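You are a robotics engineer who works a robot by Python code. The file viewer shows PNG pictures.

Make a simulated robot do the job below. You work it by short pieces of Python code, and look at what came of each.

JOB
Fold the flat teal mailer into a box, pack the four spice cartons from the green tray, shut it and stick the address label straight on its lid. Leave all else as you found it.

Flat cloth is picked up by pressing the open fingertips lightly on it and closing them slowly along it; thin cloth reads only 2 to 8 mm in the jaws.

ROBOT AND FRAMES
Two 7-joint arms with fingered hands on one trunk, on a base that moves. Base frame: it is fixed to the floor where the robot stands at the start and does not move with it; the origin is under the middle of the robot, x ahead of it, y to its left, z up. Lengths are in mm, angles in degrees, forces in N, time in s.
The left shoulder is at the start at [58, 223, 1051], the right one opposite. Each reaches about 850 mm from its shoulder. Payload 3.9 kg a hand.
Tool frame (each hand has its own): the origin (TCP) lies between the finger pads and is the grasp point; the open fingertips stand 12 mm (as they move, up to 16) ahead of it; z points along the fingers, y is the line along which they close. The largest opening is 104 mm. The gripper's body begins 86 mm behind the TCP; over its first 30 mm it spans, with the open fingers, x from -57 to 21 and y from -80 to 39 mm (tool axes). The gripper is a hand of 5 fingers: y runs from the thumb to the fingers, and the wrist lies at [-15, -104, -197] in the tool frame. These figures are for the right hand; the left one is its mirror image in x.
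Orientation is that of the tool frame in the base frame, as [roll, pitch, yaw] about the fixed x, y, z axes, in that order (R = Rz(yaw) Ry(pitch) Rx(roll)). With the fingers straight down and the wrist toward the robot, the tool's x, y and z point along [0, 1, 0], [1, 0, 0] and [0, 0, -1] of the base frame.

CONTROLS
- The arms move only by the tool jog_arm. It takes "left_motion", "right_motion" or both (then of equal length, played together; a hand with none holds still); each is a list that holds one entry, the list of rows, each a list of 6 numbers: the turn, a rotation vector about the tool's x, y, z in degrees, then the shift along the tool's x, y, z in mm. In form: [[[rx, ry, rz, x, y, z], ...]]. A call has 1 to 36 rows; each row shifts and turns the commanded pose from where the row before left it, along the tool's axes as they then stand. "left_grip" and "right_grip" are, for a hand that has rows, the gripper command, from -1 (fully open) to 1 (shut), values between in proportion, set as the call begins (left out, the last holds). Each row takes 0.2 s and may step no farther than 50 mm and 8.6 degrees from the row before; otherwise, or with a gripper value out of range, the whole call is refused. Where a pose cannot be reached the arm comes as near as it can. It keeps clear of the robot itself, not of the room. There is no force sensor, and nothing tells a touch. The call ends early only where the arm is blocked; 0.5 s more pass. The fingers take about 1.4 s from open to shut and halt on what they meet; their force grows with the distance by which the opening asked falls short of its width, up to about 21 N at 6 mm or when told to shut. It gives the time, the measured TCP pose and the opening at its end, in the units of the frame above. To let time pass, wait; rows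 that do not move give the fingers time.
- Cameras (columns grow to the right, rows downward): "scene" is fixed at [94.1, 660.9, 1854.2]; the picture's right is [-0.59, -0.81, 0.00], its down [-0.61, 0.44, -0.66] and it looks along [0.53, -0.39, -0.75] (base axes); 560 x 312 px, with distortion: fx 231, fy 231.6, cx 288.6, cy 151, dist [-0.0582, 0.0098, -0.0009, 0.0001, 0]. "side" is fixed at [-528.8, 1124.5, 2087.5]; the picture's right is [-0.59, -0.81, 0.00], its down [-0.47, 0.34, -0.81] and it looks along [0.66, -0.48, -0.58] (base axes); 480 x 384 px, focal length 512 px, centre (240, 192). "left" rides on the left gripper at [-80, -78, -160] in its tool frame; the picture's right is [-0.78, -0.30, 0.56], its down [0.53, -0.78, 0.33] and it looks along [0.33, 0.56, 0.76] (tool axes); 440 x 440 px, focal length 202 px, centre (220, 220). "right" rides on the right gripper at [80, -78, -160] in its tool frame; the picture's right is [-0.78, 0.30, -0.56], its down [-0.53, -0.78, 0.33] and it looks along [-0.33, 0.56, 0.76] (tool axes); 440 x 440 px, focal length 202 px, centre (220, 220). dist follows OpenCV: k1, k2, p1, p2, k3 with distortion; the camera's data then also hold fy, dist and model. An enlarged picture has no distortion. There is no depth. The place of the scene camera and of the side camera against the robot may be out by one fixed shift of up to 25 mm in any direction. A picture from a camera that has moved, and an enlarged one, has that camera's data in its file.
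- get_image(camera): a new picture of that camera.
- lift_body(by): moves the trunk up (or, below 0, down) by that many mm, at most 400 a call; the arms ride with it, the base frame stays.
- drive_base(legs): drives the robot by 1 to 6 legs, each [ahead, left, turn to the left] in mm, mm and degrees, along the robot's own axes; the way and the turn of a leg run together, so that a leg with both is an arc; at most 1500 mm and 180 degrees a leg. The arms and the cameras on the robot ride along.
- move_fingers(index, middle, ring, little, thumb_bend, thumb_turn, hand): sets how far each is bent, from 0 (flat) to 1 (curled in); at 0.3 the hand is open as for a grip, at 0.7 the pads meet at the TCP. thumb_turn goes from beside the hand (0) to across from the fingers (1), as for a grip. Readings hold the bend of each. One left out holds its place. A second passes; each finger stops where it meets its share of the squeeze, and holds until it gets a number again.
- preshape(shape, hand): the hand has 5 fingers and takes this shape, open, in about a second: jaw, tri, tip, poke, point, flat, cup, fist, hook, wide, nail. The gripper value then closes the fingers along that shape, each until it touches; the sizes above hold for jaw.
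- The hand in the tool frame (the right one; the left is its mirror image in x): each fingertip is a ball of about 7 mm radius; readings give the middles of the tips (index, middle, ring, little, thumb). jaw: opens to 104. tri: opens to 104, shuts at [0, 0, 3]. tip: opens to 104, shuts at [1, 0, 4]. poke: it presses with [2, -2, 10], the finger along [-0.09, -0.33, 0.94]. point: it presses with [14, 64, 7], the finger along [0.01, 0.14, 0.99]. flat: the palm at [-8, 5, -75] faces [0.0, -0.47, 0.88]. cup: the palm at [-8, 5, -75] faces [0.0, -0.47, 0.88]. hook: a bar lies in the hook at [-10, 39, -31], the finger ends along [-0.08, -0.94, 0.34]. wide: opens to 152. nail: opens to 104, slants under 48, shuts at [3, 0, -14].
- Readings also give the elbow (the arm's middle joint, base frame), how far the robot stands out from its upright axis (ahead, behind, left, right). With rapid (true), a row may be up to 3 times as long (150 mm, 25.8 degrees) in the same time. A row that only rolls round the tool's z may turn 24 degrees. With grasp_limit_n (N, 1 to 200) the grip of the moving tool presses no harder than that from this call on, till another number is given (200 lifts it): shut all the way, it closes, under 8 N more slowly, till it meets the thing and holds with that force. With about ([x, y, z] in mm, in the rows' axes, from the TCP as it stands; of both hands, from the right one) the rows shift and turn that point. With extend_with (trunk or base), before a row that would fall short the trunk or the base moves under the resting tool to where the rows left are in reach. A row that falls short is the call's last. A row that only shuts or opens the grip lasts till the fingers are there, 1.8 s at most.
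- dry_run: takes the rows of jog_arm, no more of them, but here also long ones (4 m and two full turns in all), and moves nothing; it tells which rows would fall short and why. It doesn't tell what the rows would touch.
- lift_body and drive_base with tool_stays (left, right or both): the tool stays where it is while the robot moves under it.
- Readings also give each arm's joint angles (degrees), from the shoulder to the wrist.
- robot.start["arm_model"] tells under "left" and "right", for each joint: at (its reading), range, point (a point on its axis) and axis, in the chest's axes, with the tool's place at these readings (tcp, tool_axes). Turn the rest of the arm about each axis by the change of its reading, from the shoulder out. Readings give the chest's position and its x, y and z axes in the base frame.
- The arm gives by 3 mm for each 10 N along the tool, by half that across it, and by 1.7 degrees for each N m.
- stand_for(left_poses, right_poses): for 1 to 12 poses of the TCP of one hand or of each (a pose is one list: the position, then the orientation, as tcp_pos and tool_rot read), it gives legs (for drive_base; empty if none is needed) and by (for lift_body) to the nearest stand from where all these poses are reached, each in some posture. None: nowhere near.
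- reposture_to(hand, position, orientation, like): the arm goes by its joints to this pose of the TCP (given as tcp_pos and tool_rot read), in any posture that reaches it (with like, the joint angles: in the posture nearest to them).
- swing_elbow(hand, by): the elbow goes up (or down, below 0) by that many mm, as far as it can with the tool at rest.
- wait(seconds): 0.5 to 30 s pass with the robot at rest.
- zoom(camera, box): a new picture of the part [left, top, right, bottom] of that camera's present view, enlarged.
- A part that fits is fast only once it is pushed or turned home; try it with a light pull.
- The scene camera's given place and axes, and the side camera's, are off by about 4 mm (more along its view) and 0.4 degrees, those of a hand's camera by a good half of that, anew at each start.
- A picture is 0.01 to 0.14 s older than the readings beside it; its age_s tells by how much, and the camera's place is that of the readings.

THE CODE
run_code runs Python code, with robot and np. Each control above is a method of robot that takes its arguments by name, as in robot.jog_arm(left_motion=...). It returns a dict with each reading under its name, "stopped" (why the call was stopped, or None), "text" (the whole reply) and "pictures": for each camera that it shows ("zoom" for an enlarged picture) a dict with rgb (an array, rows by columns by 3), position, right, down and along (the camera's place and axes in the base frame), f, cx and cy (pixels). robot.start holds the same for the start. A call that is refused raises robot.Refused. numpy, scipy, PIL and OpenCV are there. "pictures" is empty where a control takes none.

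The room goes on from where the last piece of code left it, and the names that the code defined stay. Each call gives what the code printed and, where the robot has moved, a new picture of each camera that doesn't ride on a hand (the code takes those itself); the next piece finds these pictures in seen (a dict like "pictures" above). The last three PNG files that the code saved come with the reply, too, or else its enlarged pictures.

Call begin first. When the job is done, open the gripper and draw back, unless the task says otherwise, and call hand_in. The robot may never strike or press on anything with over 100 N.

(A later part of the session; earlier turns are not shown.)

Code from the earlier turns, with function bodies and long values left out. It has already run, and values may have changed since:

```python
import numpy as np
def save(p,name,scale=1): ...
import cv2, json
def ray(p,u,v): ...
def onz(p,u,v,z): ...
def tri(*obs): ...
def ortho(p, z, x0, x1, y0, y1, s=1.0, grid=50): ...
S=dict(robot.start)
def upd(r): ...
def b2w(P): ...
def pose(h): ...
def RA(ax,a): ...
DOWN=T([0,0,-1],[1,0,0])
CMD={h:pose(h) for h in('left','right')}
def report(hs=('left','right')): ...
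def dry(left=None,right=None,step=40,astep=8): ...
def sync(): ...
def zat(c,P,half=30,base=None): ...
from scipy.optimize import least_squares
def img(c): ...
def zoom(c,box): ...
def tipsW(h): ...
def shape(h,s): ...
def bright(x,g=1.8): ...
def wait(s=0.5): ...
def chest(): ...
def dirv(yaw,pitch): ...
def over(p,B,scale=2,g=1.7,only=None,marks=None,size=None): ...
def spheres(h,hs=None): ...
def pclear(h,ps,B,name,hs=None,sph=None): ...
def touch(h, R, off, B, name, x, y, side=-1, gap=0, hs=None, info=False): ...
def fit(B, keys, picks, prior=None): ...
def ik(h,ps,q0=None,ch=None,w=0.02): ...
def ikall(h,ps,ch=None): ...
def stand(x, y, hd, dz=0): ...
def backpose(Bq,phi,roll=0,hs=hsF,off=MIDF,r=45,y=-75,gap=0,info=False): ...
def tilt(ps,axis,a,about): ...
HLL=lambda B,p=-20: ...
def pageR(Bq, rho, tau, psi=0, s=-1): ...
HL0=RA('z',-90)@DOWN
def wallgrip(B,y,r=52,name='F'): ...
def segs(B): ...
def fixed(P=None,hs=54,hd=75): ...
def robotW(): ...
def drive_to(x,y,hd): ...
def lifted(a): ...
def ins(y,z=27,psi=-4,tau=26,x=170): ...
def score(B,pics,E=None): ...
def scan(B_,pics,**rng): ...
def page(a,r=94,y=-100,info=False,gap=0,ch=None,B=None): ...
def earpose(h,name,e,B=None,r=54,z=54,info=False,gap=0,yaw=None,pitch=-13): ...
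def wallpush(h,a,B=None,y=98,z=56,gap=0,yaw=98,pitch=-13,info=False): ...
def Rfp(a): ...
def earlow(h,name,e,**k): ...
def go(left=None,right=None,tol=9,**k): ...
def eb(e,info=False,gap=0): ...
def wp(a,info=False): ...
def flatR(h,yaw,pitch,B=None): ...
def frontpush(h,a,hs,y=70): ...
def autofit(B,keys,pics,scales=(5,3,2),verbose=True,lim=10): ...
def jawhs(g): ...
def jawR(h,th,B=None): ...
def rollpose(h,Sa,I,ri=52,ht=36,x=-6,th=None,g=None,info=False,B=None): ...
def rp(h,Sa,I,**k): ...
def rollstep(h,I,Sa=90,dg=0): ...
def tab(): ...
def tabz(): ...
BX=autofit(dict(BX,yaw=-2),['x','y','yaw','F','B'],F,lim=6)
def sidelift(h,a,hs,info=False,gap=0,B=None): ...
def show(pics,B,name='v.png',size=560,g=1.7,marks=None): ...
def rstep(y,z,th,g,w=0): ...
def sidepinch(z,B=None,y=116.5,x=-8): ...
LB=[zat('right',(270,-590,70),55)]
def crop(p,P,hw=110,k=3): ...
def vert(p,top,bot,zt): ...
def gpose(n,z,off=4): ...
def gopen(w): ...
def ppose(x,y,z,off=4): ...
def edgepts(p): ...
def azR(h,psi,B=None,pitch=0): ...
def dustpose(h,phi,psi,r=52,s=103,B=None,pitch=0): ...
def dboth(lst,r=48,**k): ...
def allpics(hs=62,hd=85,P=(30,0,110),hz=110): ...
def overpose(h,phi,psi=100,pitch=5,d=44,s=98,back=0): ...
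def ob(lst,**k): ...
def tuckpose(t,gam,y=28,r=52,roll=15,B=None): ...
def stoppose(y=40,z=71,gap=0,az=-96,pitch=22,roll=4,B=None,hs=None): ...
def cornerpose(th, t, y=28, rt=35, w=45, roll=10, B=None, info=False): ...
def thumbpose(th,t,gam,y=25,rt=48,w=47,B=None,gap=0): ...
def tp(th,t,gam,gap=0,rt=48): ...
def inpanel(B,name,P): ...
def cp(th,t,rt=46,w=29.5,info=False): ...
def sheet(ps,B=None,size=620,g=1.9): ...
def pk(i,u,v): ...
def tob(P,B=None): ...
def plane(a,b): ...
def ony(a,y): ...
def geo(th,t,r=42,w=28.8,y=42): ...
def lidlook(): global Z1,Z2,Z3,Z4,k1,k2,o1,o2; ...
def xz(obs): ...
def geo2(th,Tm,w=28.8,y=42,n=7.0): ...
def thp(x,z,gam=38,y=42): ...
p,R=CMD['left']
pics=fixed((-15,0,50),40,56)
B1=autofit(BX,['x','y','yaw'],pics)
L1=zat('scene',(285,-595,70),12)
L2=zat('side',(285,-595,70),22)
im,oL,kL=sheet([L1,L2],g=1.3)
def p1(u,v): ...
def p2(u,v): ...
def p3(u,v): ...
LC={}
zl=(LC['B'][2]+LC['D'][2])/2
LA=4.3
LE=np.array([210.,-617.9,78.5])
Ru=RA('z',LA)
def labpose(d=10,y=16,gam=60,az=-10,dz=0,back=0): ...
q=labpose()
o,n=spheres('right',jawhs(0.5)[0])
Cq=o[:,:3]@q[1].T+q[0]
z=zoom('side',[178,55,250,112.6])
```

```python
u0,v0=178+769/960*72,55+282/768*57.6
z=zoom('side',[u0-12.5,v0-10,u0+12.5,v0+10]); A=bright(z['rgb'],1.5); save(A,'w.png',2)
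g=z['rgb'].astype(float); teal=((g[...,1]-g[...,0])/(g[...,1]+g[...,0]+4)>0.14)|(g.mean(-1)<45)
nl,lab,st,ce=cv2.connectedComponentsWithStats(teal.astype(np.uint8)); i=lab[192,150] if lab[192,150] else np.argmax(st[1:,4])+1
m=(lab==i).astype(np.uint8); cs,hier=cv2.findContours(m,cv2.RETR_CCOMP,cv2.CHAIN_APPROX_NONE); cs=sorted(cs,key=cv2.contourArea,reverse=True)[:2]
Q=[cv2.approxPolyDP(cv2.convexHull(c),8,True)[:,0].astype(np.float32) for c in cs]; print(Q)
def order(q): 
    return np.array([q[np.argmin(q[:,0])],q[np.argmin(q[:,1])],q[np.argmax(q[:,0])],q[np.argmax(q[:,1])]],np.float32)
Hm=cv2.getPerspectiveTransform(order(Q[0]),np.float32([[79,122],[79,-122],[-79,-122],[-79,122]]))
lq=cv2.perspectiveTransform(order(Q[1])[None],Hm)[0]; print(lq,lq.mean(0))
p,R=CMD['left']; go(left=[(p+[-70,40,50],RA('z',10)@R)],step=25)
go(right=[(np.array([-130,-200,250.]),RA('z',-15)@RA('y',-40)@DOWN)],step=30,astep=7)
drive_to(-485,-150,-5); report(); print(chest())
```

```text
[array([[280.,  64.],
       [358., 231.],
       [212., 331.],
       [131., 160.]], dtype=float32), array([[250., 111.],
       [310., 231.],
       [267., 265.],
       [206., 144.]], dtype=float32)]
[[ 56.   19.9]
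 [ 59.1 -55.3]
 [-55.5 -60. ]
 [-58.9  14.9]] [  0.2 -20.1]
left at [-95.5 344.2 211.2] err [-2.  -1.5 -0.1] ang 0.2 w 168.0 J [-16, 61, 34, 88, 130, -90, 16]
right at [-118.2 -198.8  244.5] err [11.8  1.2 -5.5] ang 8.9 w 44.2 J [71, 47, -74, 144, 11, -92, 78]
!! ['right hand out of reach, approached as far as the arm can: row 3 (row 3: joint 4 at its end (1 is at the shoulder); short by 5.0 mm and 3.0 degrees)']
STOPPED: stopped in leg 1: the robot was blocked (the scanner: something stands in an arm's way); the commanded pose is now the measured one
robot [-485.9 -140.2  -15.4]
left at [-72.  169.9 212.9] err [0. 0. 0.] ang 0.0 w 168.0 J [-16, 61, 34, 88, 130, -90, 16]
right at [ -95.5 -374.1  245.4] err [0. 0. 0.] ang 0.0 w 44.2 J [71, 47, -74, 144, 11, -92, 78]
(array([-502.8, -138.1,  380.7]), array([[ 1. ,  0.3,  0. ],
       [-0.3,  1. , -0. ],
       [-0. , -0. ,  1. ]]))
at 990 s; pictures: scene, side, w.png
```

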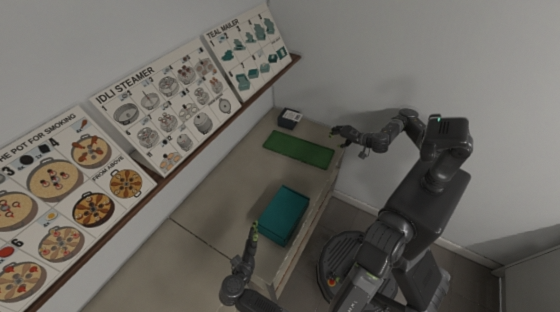

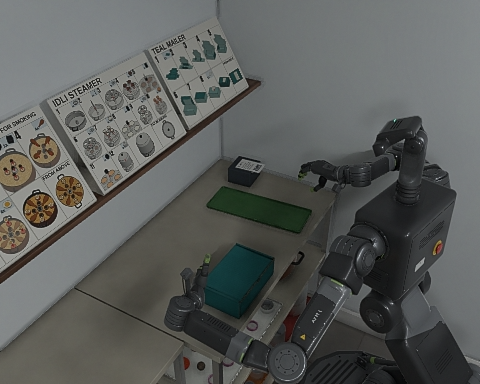

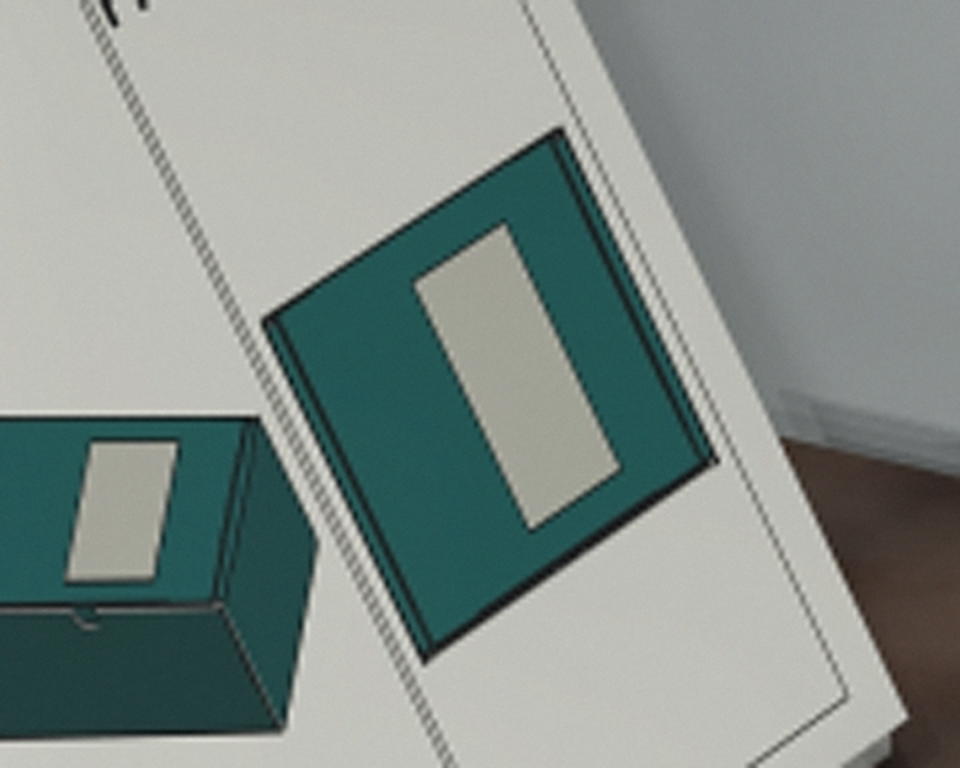

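```python
print('elbows',b2w(np.array(S['right_elbow'])),b2w(np.array(S['left_elbow'])))
q=labpose()
for hd in (-15.4,-5,3):
    print(hd,ikall('right',q,stand(-486,-140,hd,0))[:2])
print(ikall('right',labpose(back=90,dz=40),chest())[:2])
```

```text
elbows [-369.9 -643.1  299.3] [-355.8  352.5  233.1]
-15.4 [([63, 7, -15, 7, -2, 32, 19], [-253, -474, 228]), ([66, 11, -88, 9, -104, -35, -169], [-255, -479, 228])]
-5 [([41, 18, -1, 45, -13, 15, 28], [-287, -484, 142]), ([42, 24, -15, 44, -162, -16, -170], [-291, -509, 152])]
3 [([31, 22, 10, 56, -25, 12, 40], [-290, -483, 118]), ([31, 35, -16, 56, 57, 16, -19], [-299, -539, 147])]
[([32, 17, -12, 70, -19, 1, 40], [-388, -499, 114]), ([32, 19, -15, 70, 67, 2, -43], [-390, -508, 117])]
at 990 s; pictures: none, as the robot has not moved
```

```python
upd(robot.swing_elbow(hand='right',by=-130)); print(b2w(np.array(S['right_elbow'])),S['right_joint angles'])
upd(robot.drive_base(legs=[[0,0,15]])); sync(); print(robotW()); report(); print(b2w(np.array(S['right_elbow'])))
path=[labpose(back=130,dz=90,gam=52,y=60),labpose(back=70,dz=15)]
print(dry(right=path+[labpose()]))
go(right=path,step=25,astep=6,rg=0.35); print(b2w(np.array(S['right_elbow'])),S['right_fingertips'])
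L3=zat('right',(255,-612,78),60); p=img('right')
mk=[LE+Ru@[x,y,0] for x in (0,115) for y in (-38.5,38.5)]
save(np.hstack([over(p,None,size=660,g=1.3),over(L3,None,size=660,g=1.3,marks=mk)]),'v.png')
```

```text
[-387.1 -571.6  165.2] [40.9, 32.3, -41.6, 143.9, 3.0, -95.9, 48.8]
[-488.2 -141.1   -0.5]
left at [-168.6  267.9  212.6] err [0. 0. 0.] ang 0.0 w 168.0 J [-16, 61, 34, 89, 130, -90, 16]
right at [ -48.  -264.4  244.2] err [0. 0. 0.] ang 0.0 w 44.2 J [41, 32, -42, 144, 3, -96, 49]
[-277.3 -532.4  165. ]
every row is in reach
right fingertips at the last pose, as now bent (base frame): [[989.0, -59.0, 883.0], [993.0, -75.0, 883.0], [995.0, -92.0, 886.0], [990.0, -108.0, 893.0], [962.0, -72.0, 832.0]]
right at [ 151.3 -586.4   94.3] err [ 1.5  2.6 -1.2] ang 0.2 w 33.8 J [19, 20, 10, 76, -60, 5, 77]
[-360.8 -480.5   87.9] [[6.6, 23.9, 3.0], [-11.7, 23.3, 3.3], [-27.8, 25.5, 0.1], [-42.0, 26.3, -12.1], [0.0, -24.0, 3.3]]
at 997 s; pictures: scene, side, v.png
```

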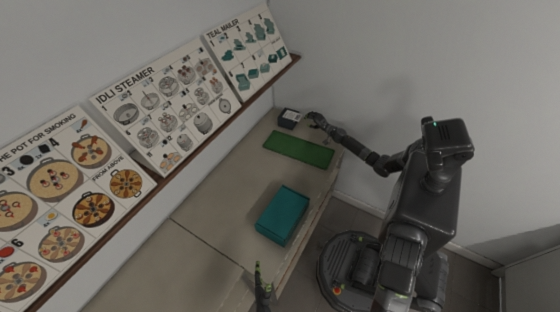

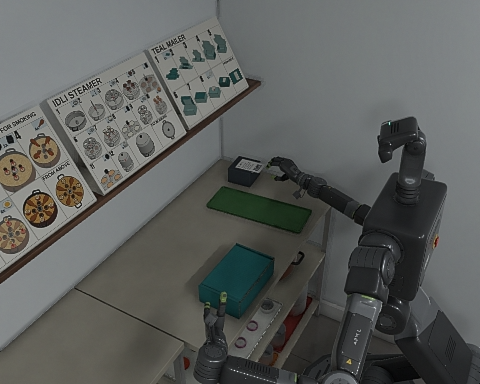

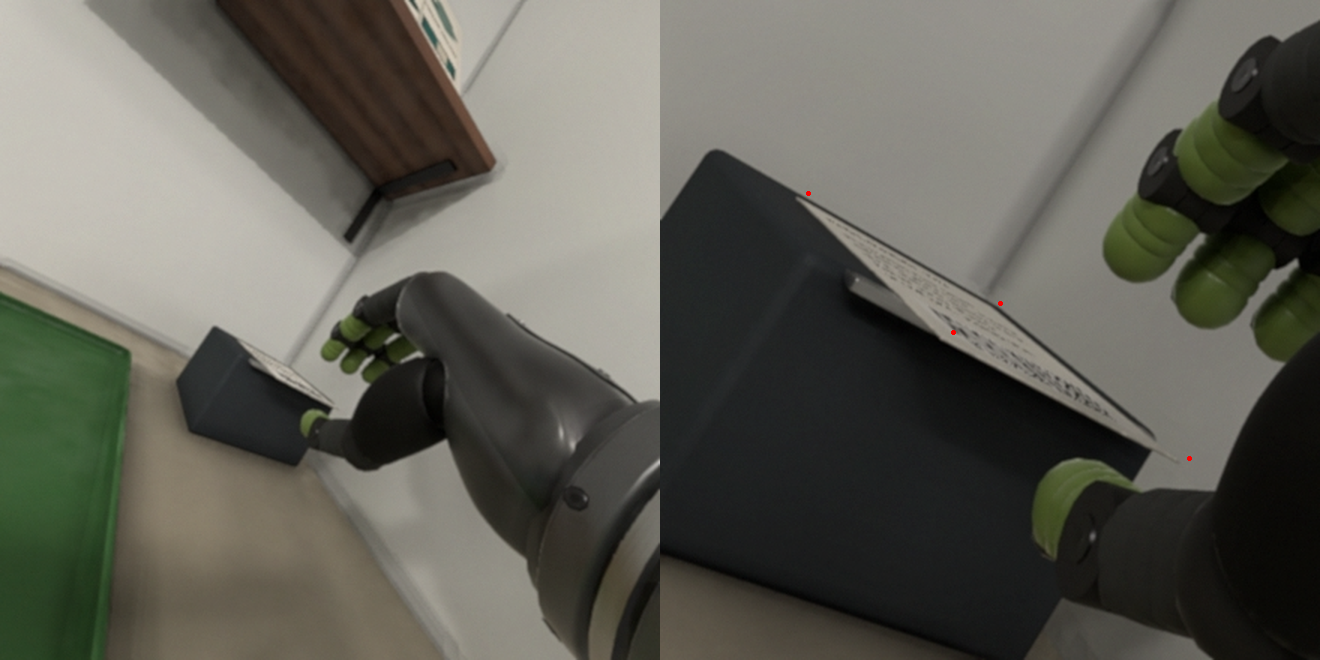

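```python
def p4(u,v): return (L3,(u-660)/1.5,v/1.5)
for n,ob_ in dict(A=[p1(387,301),p4(796,199)],C=[p1(911,248),p4(1178,462)],D=[p1(797,430),p4(941,340),p3(1554,541)]).items():
    X,e=tri(*ob_); LC[n]=X; print(n,X,e)
LE=(LC['C']+LC['D'])/2; d=LC['A']-LC['D']; print(LE,np.degrees(np.arctan2(d[1],d[0])),np.linalg.norm(d),np.linalg.norm(LC['C']-LC['D']))
go(right=[labpose(back=30,dz=0)],step=10)
e=pose('right')[0]-CMD['right'][0]
q=labpose(d=10); go(right=[(q[0]-e,q[1])],step=6)
t=tipsW('right'); print((t-LE)@Ru)
a=zat('right',LE+[20,10,0],45); s=zat('scene',LE+[20,10,0],10)
save(np.hstack([over(a,None,size=620,g=1.4),over(s,None,size=620,g=1.4)]),'v.png')
```

```text
A [ 322.  -570.4   76.6] [2.0, 2.0]
C [ 214.6 -656.5   76.7] [1.3, 1.3]
D [ 207.  -578.6   76.7] [1.9, 1.0, 0.9]
[ 210.8 -617.6   76.7] 4.084423513838381 115.30251190928578 78.2235966510274
right at [ 191.3 -592.5   79. ] err [1.3 3.1 0.3] ang 0.3 w 33.8 J [29, 13, 20, 62, -63, 15, 67]
right at [ 218.2 -601.    78.9] err [-0.1  3.   0.5] ang 0.2 w 33.8 J [37, 12, 24, 51, -62, 20, 59]
[[ 24.3  18.8  21.4]
 [ 19.8   1.1  20.7]
 [ 14.2 -14.1  24.2]
 [  0.9 -25.4  31. ]
 [ -0.2  18.3 -20.3]]
at 1000 s; pictures: scene, side, v.png
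```

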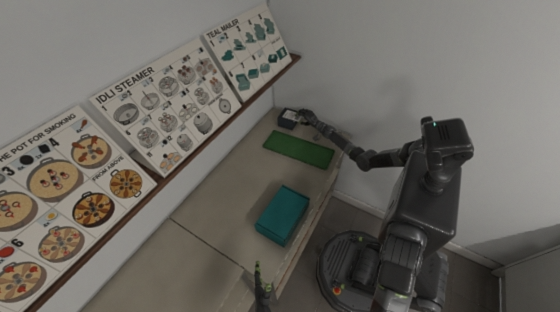

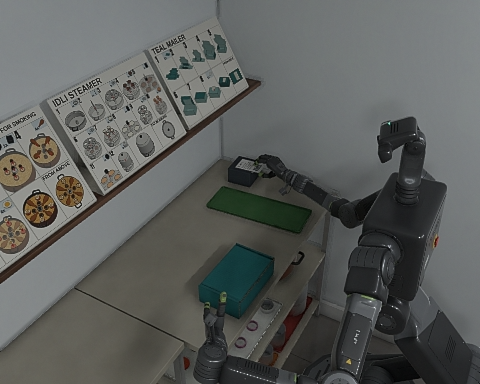

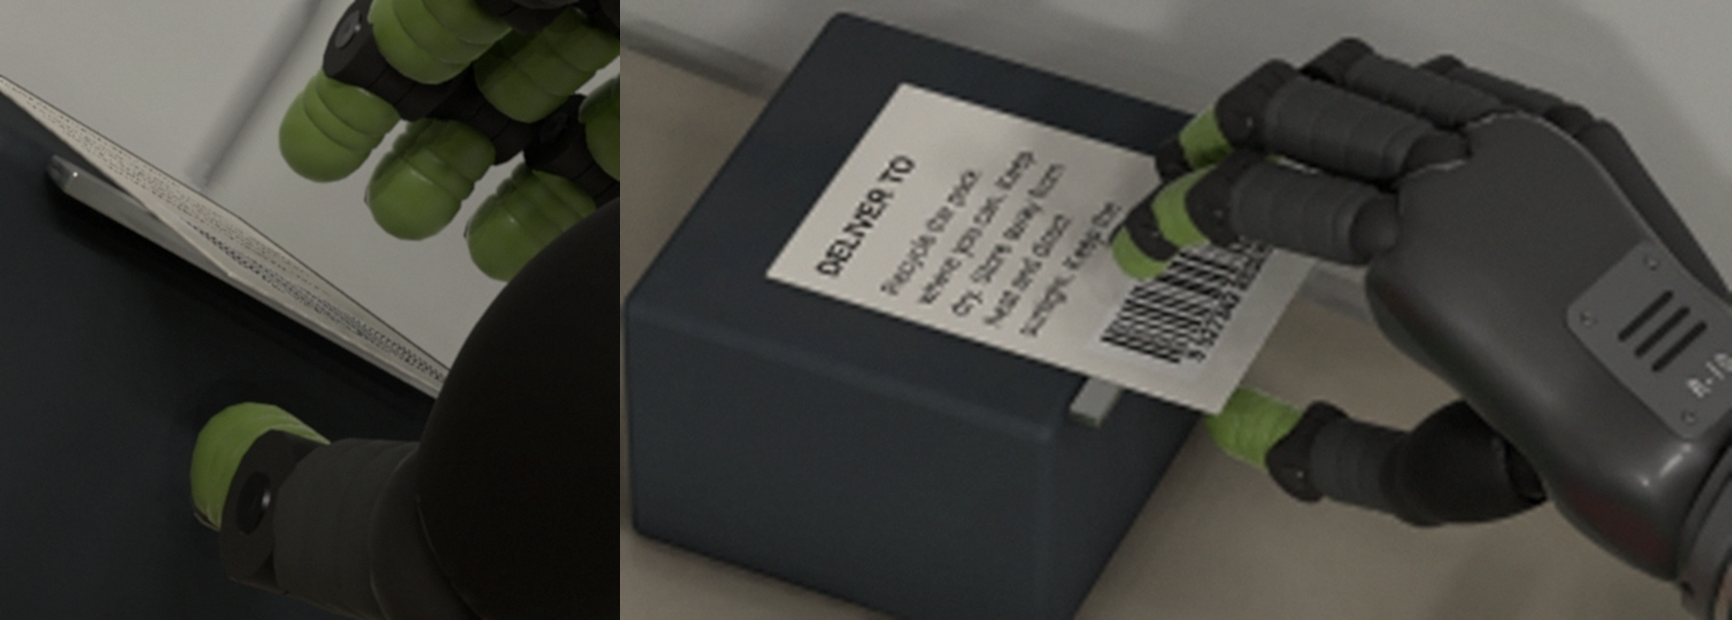

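```python
e=pose('right')[0]-CMD['right'][0]
q=labpose(d=12,y=14,gam=63,dz=0.5); go(right=[(q[0]-e*[0,1,0],q[1])],step=4,rg=0.55)
go(right=[CMD['right']],rg=1,grasp_limit_n=12); wait(0.6); report(['right']); print((tipsW('right')-LE)@Ru)
s0=zat('scene',LE+[35,10,0],12)
p,R=CMD['right']
go(right=[(p+[-2,0,12],RA('z',-10)@RA('y',-67)@DOWN)],step=3,astep=2); print((tipsW('right')-LE)@Ru)
a=zat('right',LE+[35,10,5],55); s=zat('scene',LE+[35,10,0],12); d=zat('side',LE+[35,10,0],22)
save(np.hstack([over(a,None,size=560,g=1.4),over(d,None,size=560,g=1.4)]),'v.png'); save(np.hstack([over(s0,None,size=500,g=1.4),over(s,None,size=500,g=1.4)]),'w.png')
```

```text
right at [ 222.3 -603.3   78.2] err [ 0.5  2.5 -1. ] ang 0.2 w 26.7 J [39, 11, 30, 47, -59, 26, 50]
right at [ 222.9 -603.9   79.3] err [1.1 1.9 0.1] ang 0.2 w 0.9 J [39, 11, 30, 47, -59, 26, 50]
right at [ 223.  -603.9   79.8] err [1.2 1.8 0.6] ang 0.4 w 0.2 J [39, 10, 30, 47, -59, 26, 49]
[[ 21.2  17.3   7.4]
 [ 17.    0.7   7.9]
 [  8.2 -15.2   4.7]
 [ -6.  -26.2  11.4]
 [ 11.5  13.7  -4.1]]
right at [ 220.1 -603.3   90.2] err [ 0.3  2.5 -1. ] ang 0.3 w 0.1 J [40, 10, 33, 46, -56, 30, 46]
[[ 17.6  17.6  17.6]
 [ 13.5   2.4  16.1]
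 [  3.3 -13.5  13.4]
 [ -9.3 -25.2  20.9]
 [ 10.4  15.3   7.3]]
at 1005 s; pictures: scene, side, v.png, w.png
```

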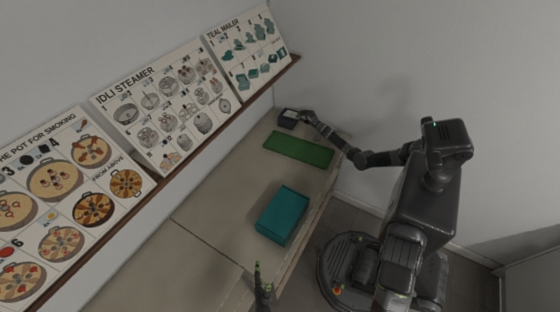

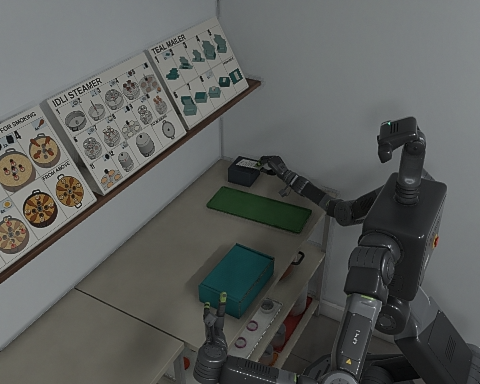

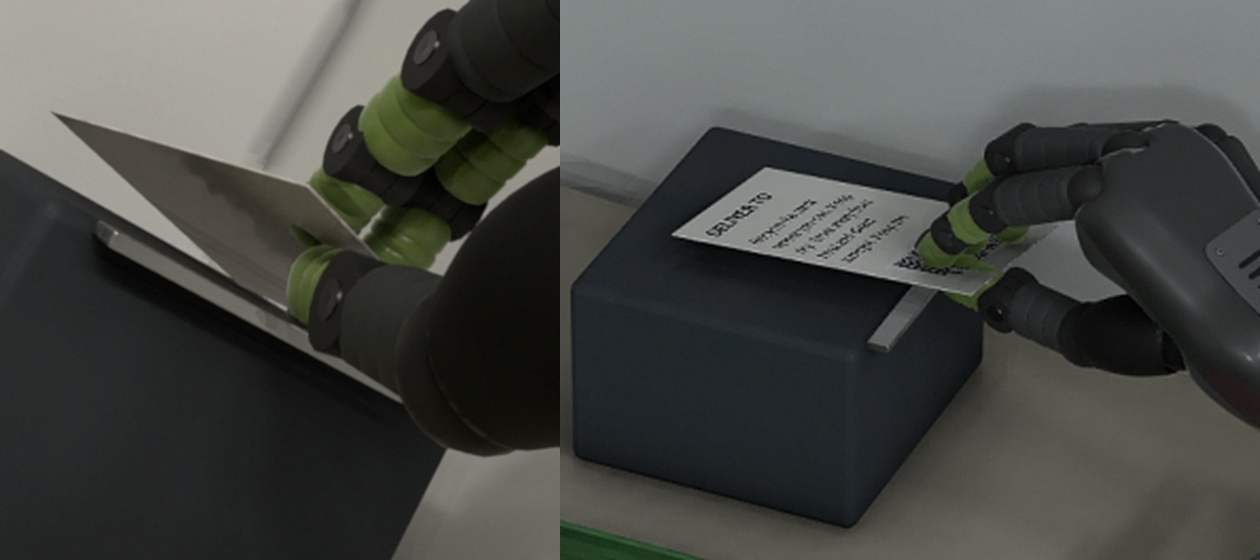

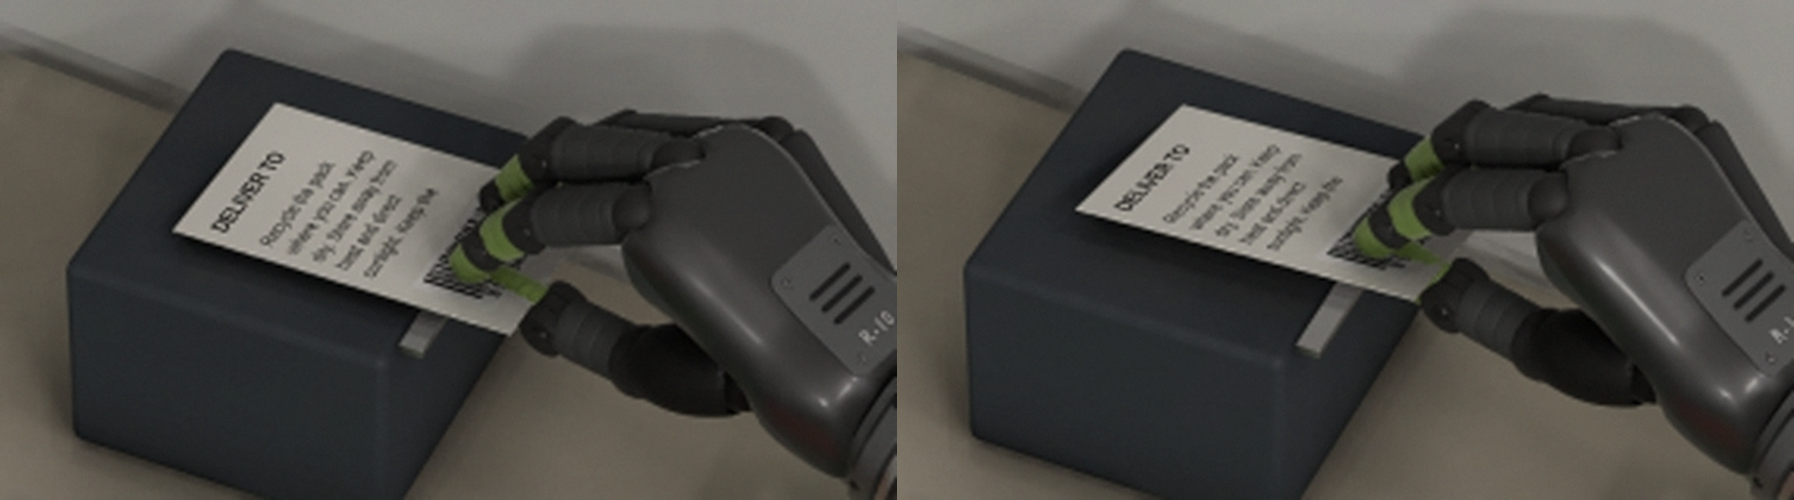

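```python
p,R=CMD['right']
path=[(p+[-6,2,22],RA('z',-10)@RA('y',-72)@DOWN),(p+[-25,12,55],RA('z',-10)@RA('y',-76)@DOWN),(p+[-60,45,85],RA('z',-10)@RA('y',-76)@DOWN)]
print(dry(right=path))
go(right=path[:1],step=4,astep=2); go(right=path[1:],step=8,astep=3)
P=pose('right')[0]+pose('right')[1]@[0,0,45]
M1=zat('scene',P,13); M2=zat('side',P,23); M3=zat('right',P,75)
im,oM,kM=sheet([M1,M2],g=1.4); save(im,'v.png'); save(over(M3,None,size=660,g=1.4),'w.png'); print(S['right_fingertips'])
```

```text
every row is in reach
right fingertips at the last pose, as now bent (base frame): [[907.0, -50.0, 960.0], [911.0, -66.0, 959.0], [910.0, -84.0, 955.0], [903.0, -101.0, 961.0], [903.0, -56.0, 949.0]]
right at [ 213.5 -601.5  110.4] err [-0.2  2.3 -2.8] ang 0.2 w 0.1 J [39, 8, 35, 49, -54, 34, 42]
right at [ 159.4 -558.3  174.2] err [-0.4  2.4 -2. ] ang 0.3 w 0.1 J [25, 4, 27, 79, -60, 21, 58]
[[6.9, 5.8, 4.1], [-11.3, 4.2, 2.5], [-27.4, -0.1, -0.8], [-42.4, 3.3, -11.7], [1.0, -5.9, 2.4]]
at 1009 s; pictures: scene, side, v.png, w.png
```

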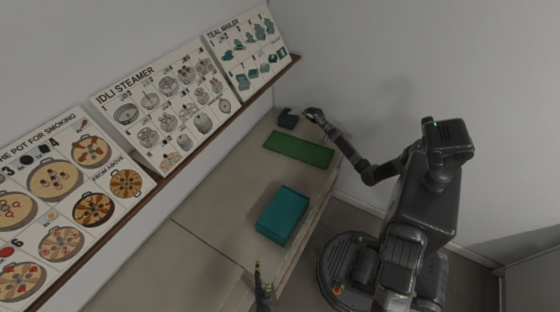

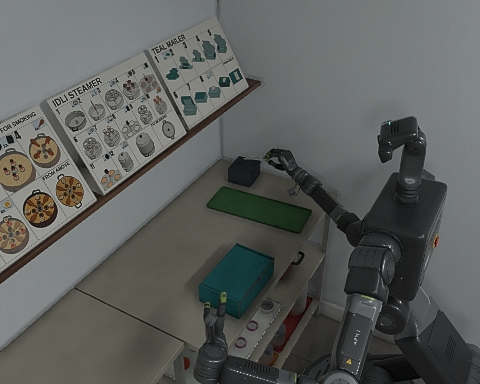

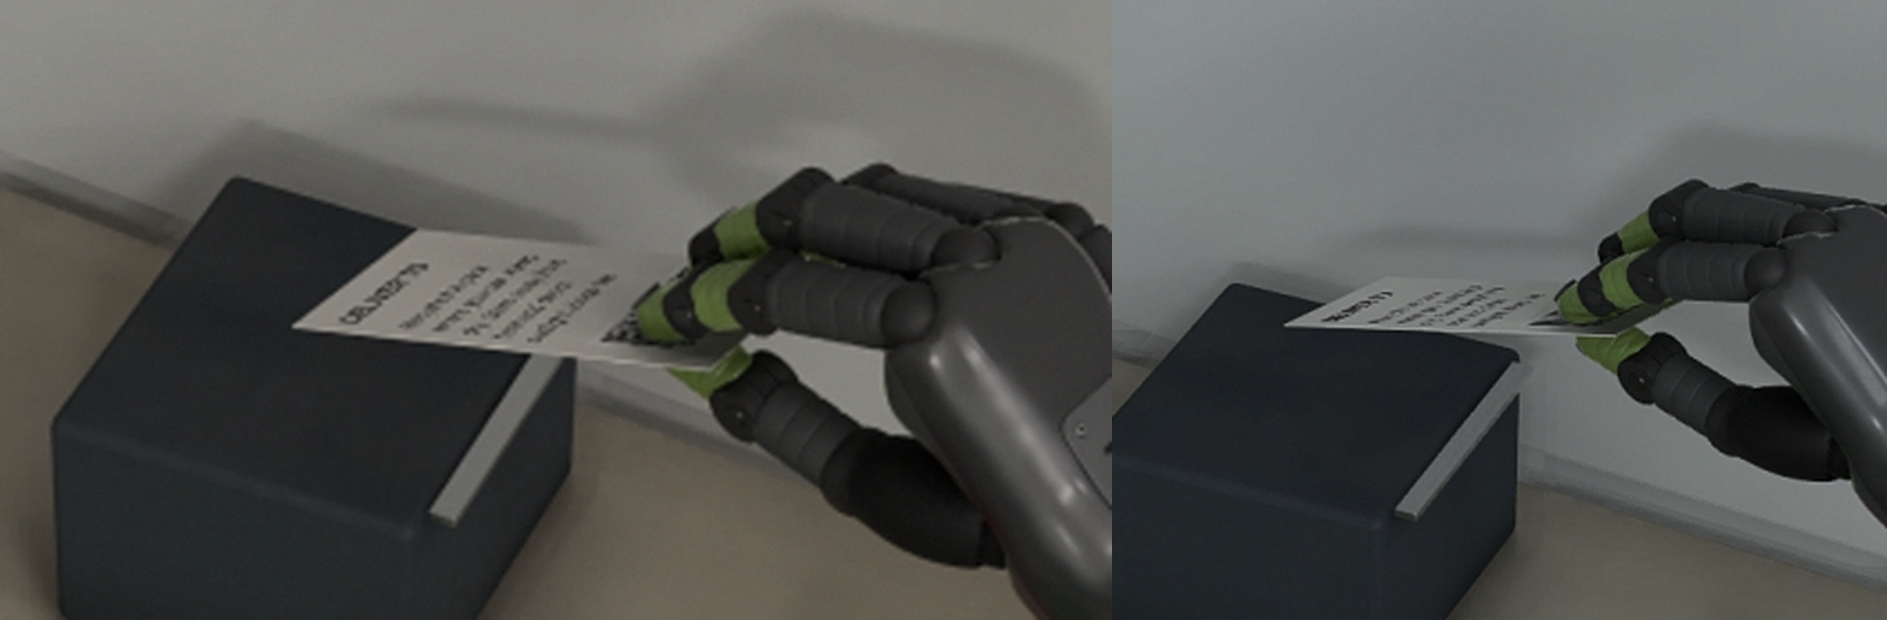

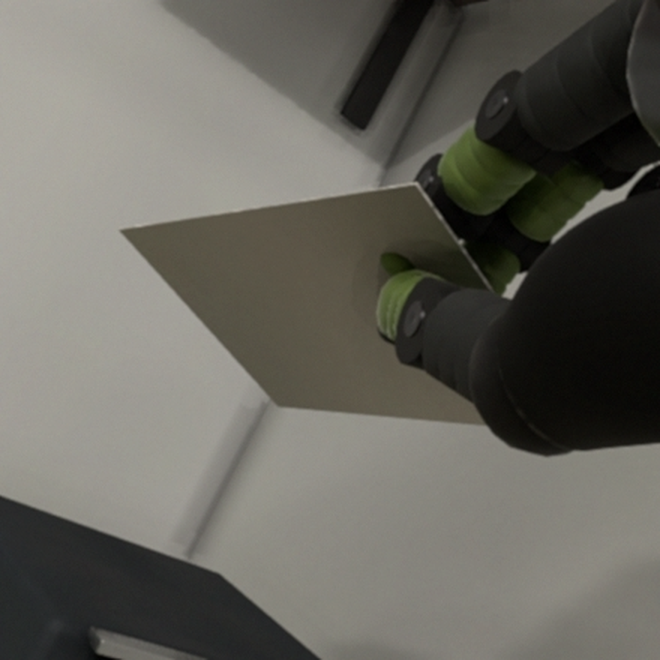

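```python
from scipy.spatial.transform import Rotation as Rot
LW,LH=77.5,115.2
LCOR=dict(A=[LH/2,LW/2,0],B=[LH/2,-LW/2,0],C=[-LH/2,-LW/2,0],D=[-LH/2,LW/2,0])
def fitlabel(obs,p0,R0):
    def f(v):
        R=Rot.from_rotvec(v[3:]).as_matrix()@R0; r=[]
        for n,(p,u,w) in obs:
            X=p0+v[:3]+R@LCOR[n]; o,d=ray(p,u,w); r+=list((X-o)-d*((X-o)@d))
        return np.array(r)
    s=least_squares(f,np.zeros(6)); R=Rot.from_rotvec(s.x[3:]).as_matrix()@R0
    print('res',np.round(np.linalg.norm(s.fun.reshape(-1,3),axis=1),1)); return p0+s.x[:3],R
m1=lambda u,v:(M1,u/kM[0],v/kM[0]); m2=lambda u,v:(M2,(u-oM[1])/kM[1],v/kM[1]); m3=lambda u,v:(M3,u/1.5,v/1.5)
obs=[('A',m3(120,231)),('D',m3(415,183)),('B',m3(278,406)),('A',m1(291,326)),('B',m1(418,228)),('D',m1(712,372)),('A',m2(1284,325)),('B',m2(1388,277)),('D',m2(1614,336))]
pl,Rl=fitlabel(obs,P,np.eye(3)); ph,Rh_=pose('right')
print(pl,Rot.from_matrix(Rl).as_euler('xyz',degrees=True))
LT=(Rh_.T@(pl-ph),Rh_.T@Rl); print(LT[0],np.round(LT[1],3))
print('tips in label',(tipsW('right')-pl)@Rl)
print('hand axes in label',np.round(Rl.T@Rh_,2))
```

```text
res [0.5 0.7 1.1 1.2 1.5 1.  1.  1.2 0.9]
[ 201.5 -565.   165.4] [17.  12.   5.6]
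[ 0.7  2.  43.5] [[ 0.3  0.9 -0.2]
 [ 0.   0.2  1. ]
 [ 1.  -0.3  0. ]]
tips in label [[-36.3  17.    1.1]
 [-42.7  -0.    3.6]
 [-50.2 -15.3   2.9]
 [-64.5 -25.8   9.2]
 [-39.8   9.3  -9. ]]
hand axes in label [[ 0.3  0.   1. ]
 [ 0.9  0.2 -0.3]
 [-0.2  1.   0. ]]
at 1009 s; pictures: none, as the robot has not moved
```

```python
Rc=pose('right')[1]
path=[(np.array([100,-450,205.]),Rc),(np.array([50,-320,215.]),Rc)]
print(dry(right=path))
go(right=path,step=20,astep=4)
print(b2w(np.array(S['right_elbow'])))
shape('left','poke')
drive_to(-545,40,-18); report(); print(S['left_fingertips'],S['right_fingertips'])
P=pose('right')[0]+pose('right')[1]@[0,0,45]; M3b=zat('right',P,75)
pl=pose('right')[0]+pose('right')[1]@LT[0]; Rl=pose('right')[1]@LT[1]
save(over(M3b,None,size=660,g=1.4,marks=[pl+Rl@c for c in LCOR.values()]),'w.png')
```

```text
every row is in reach
right fingertips at the last pose, as now bent (base frame): [[706.0, 123.0, 999.0], [709.0, 106.0, 997.0], [709.0, 90.0, 994.0], [703.0, 73.0, 1000.0], [703.0, 117.0, 988.0]]
right at [  50.4 -319.9  212.9] err [ 0.4  0.1 -2.1] ang 0.1 w 0.1 J [7, 12, -23, 114, 97, 35, -98]
[-419.4 -427.9   56.4]
robot [-543.5   39.3  -17.8]
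left at [-118.2  333.4  212.5] err [0. 0. 0.] ang 0.0 w 0.1 J [-16, 61, 34, 89, 130, -90, 16]
right at [ -86.3 -292.1  212.5] err [0. 0. 0.] ang 0.0 w 0.1 J [8, 12, -23, 114, 96, 35, -97]
[[-5.3, -17.0, -5.3], [8.8, -2.6, -46.6], [25.0, -6.8, -54.9], [37.0, -8.1, -62.2], [-14.6, 9.7, -36.3]] [[7.5, 4.6, 3.1], [-11.3, 4.2, 2.5], [-27.8, 0.7, -0.7], [-42.4, 3.3, -11.7], [0.0, -6.1, 2.1]]
at 1020 s; pictures: scene, side, w.png
```

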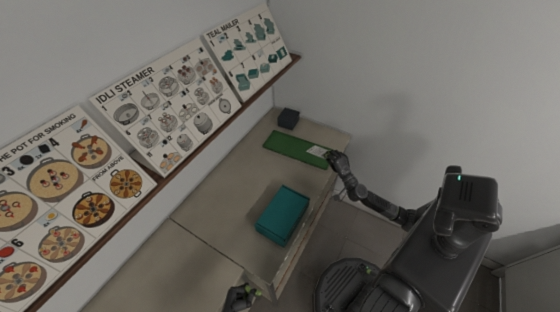

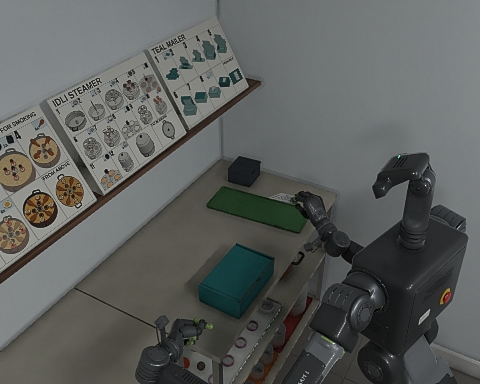

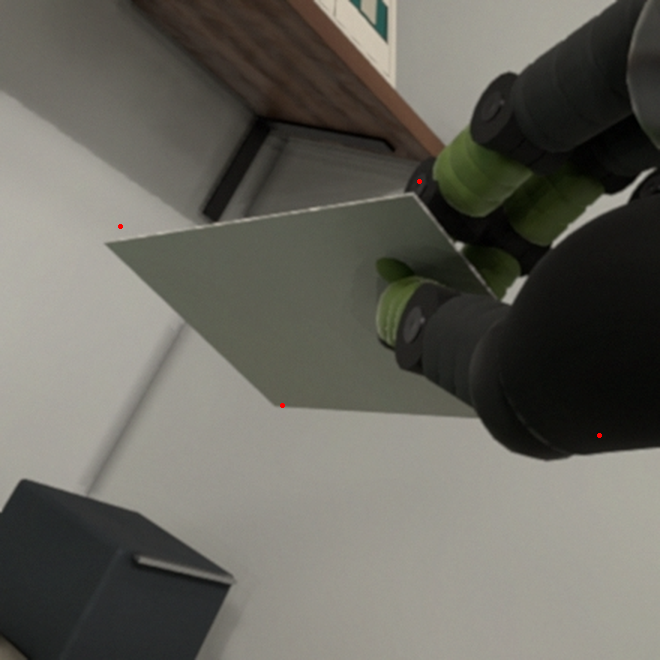

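```python
wait(1); print(S['left_fingertips'],S['left_bend'],S['left_shape'])
Rp=HL0
path=[(np.array([-60,260,215.]),RA('x',-35)@HL0),(np.array([60,130,200.]),RA('x',-10)@HL0)]
print(dry(left=path))
go(left=path,step=25,astep=7); print(S['left_fingertips'])
N1=zat('scene',(-18,-3,80),30); N2=zat('side',(-18,-3,80),44); N3=zat('left',(-18,-3,80),95)
save(np.hstack([bright(ortho(q,80,-115,80,-140,135,s=3,grid=20),1.8) for q in (N1,N3)]),'v.png')
save(over(N3,None,size=660),'w.png')
```

```text
[[-5.3, -17.0, -5.3], [8.8, -2.6, -46.6], [25.0, -6.8, -54.9], [37.0, -8.1, -62.2], [-14.6, 9.7, -36.3]] [0.77, 0.93, 0.95, 0.96, 1.0, 0.89] poke
every row is in reach
left fingertips at the last pose, as now bent (base frame): [[514.0, 543.0, 981.0], [529.0, 543.0, 1025.0], [542.0, 554.0, 1032.0], [552.0, 561.0, 1039.0], [513.0, 520.0, 1016.0]]
left at [ 60.6 130.4 198.5] err [ 0.6  0.4 -1.5] ang 0.2 w 0.1 J [58, 38, -21, 74, 88, -94, -54]
[[-5.3, -17.0, -5.3], [8.8, -2.6, -46.6], [25.0, -6.8, -54.9], [37.0, -8.1, -62.2], [-14.6, 9.7, -36.3]]
at 1026 s; pictures: scene, side, v.png, w.png
```

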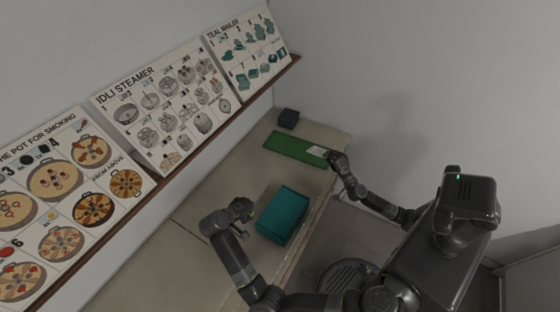

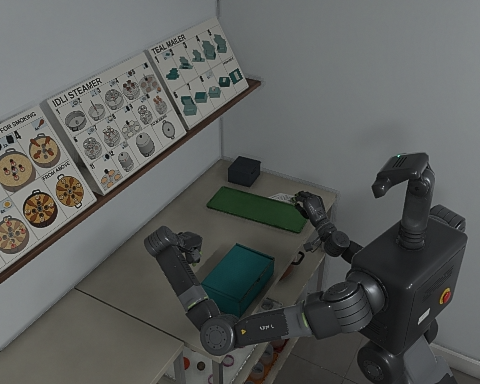

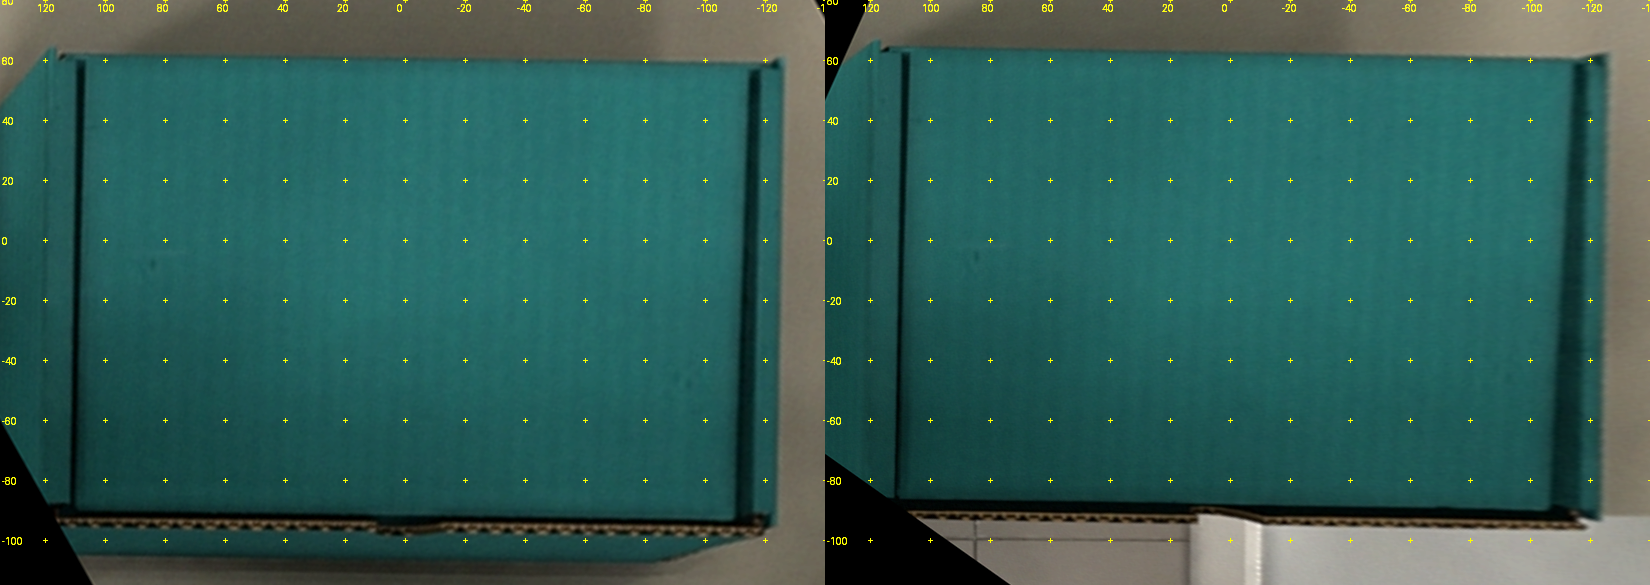

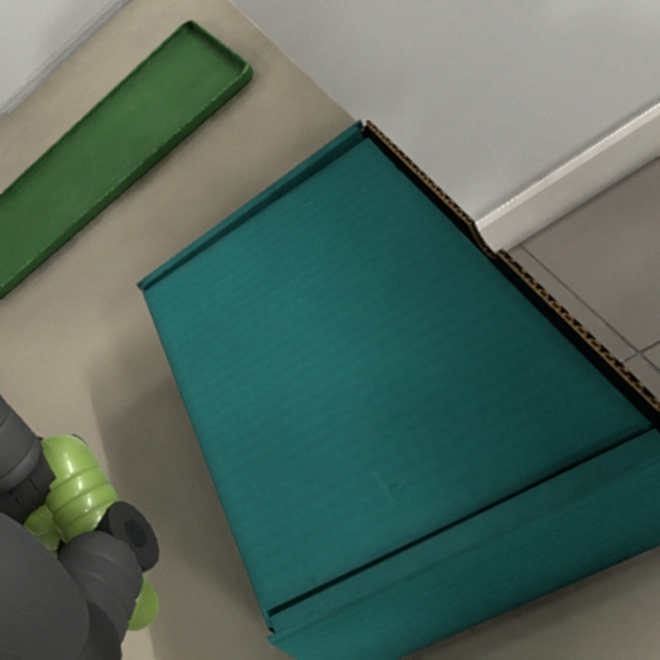

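```python
BX.update(x=-15.5,y=-2.3,yaw=-0.85)
go(left=[CMD['left']],lg=-1); wait(0.5); print(S['left_fingertips'],S['left_bend'],S['left_shape'])
LIDC=np.array([-14.3,-22.]); RB=RA('z',-0.85)
FE=np.r_[LIDC,0]+RB@[57.6,0,0]+[0,0,81.5]     # far edge on the lid
def lab_at(beta,dz=0,roll=0,yaw=0,dxy=(0,0)):
    Rl=RB@RA('z',yaw)@RA('y',beta)@RA('x',roll); return FE+[dxy[0],dxy[1],dz]-Rl@[57.6,0,0],Rl
def hand_for(pl,Rl,LT_=None):
    t,Rr=LT_ or LT; Rh=Rl@Rr.T; return pl-Rh@t,Rh
q=hand_for(*lab_at(30,dz=30)); print(q, ikall('right',q,chest()))
path=[(np.array([-70,-170,215.]),q[1]),(q[0]+[0,0,30],q[1]),q]
print(dry(right=path)); print(dry(right=path+[hand_for(*lab_at(33))]))
```

```text
left at [ 60.8 130.7 198.7] err [ 0.8  0.7 -1.3] ang 0.2 w 0.1 J [58, 38, -21, 74, 88, -94, -53]
[[-5.3, -17.0, -5.3], [8.8, -2.6, -46.6], [25.0, -6.8, -54.9], [37.0, -8.1, -62.2], [-14.8, 8.5, -36.0]] [0.77, 0.93, 0.95, 0.96, 1.0, 0.89] poke
(array([-44.6, -11.3, 158.7]), array([[ 0.1,  0.5,  0.8],
       [ 0.9,  0.2, -0.3],
       [-0.3,  0.8, -0.5]])) [([28, 2, -64, 102, -62, -57, 53], [-452, -220, 83]), ([28, 3, -65, 102, 118, 58, -127], [-449, -223, 85])]
every row is in reach
right fingertips at the last pose, as now bent (base frame): [[493.0, 364.0, 942.0], [497.0, 348.0, 945.0], [498.0, 332.0, 950.0], [492.0, 318.0, 962.0], [489.0, 354.0, 934.0]]
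every row is in reach
right fingertips at the last pose, as now bent (base frame): [[496.0, 365.0, 916.0], [500.0, 349.0, 920.0], [500.0, 333.0, 924.0], [495.0, 319.0, 937.0], [491.0, 355.0, 908.0]]
at 1028 s; pictures: scene, side
```

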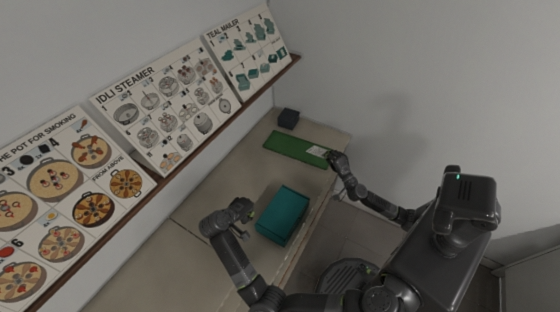

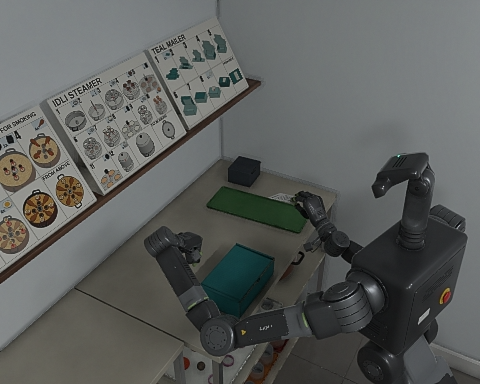

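```python
shape('left','jaw'); wait(1); print(S['left_fingertips'])
shape('left','poke'); wait(1); print(S['left_fingertips'],S['left_bend'])
go(right=path,step=20,astep=4)
def lablook(name='v.png',hz=70):
    global M1,M2,M3,M4,oM,kM
    ph,Rh_=pose('right'); pl=ph+Rh_@LT[0]; Rl=Rh_@LT[1]; mk=[pl+Rl@c for c in LCOR.values()]
    M1=zat('scene',pl,17); M2=zat('side',pl,26); M3=zat('right',pl,75); M4=zat('left',pl,hz)
    im,oM,kM=sheet([M1,M2],g=1.4); save(im,name); save(np.hstack([over(M3,None,size=660,g=1.4,marks=mk),over(M4,None,size=660,g=1.4,marks=mk)]),'w.png')
lablook()
```

```text
[[-6.0, 56.8, 2.9], [11.2, 58.5, 4.0], [26.6, 60.5, 0.0], [42.7, 56.2, -18.9], [-0.4, -59.0, 1.9]]
[[-2.1, 0.8, 3.1], [9.2, -4.4, -46.9], [25.2, -7.7, -55.4], [37.3, -8.9, -62.1], [-6.0, -3.5, -41.2]] [0.71, 0.93, 0.95, 0.96, 1.0, 1.0]
right at [-43.8 -13.  161.3] err [ 0.8 -1.7  2.6] ang 0.1 w 0.1 J [24, 0, -60, 102, 116, 53, -130]
at 1037 s; pictures: scene, side, v.png, w.png
```

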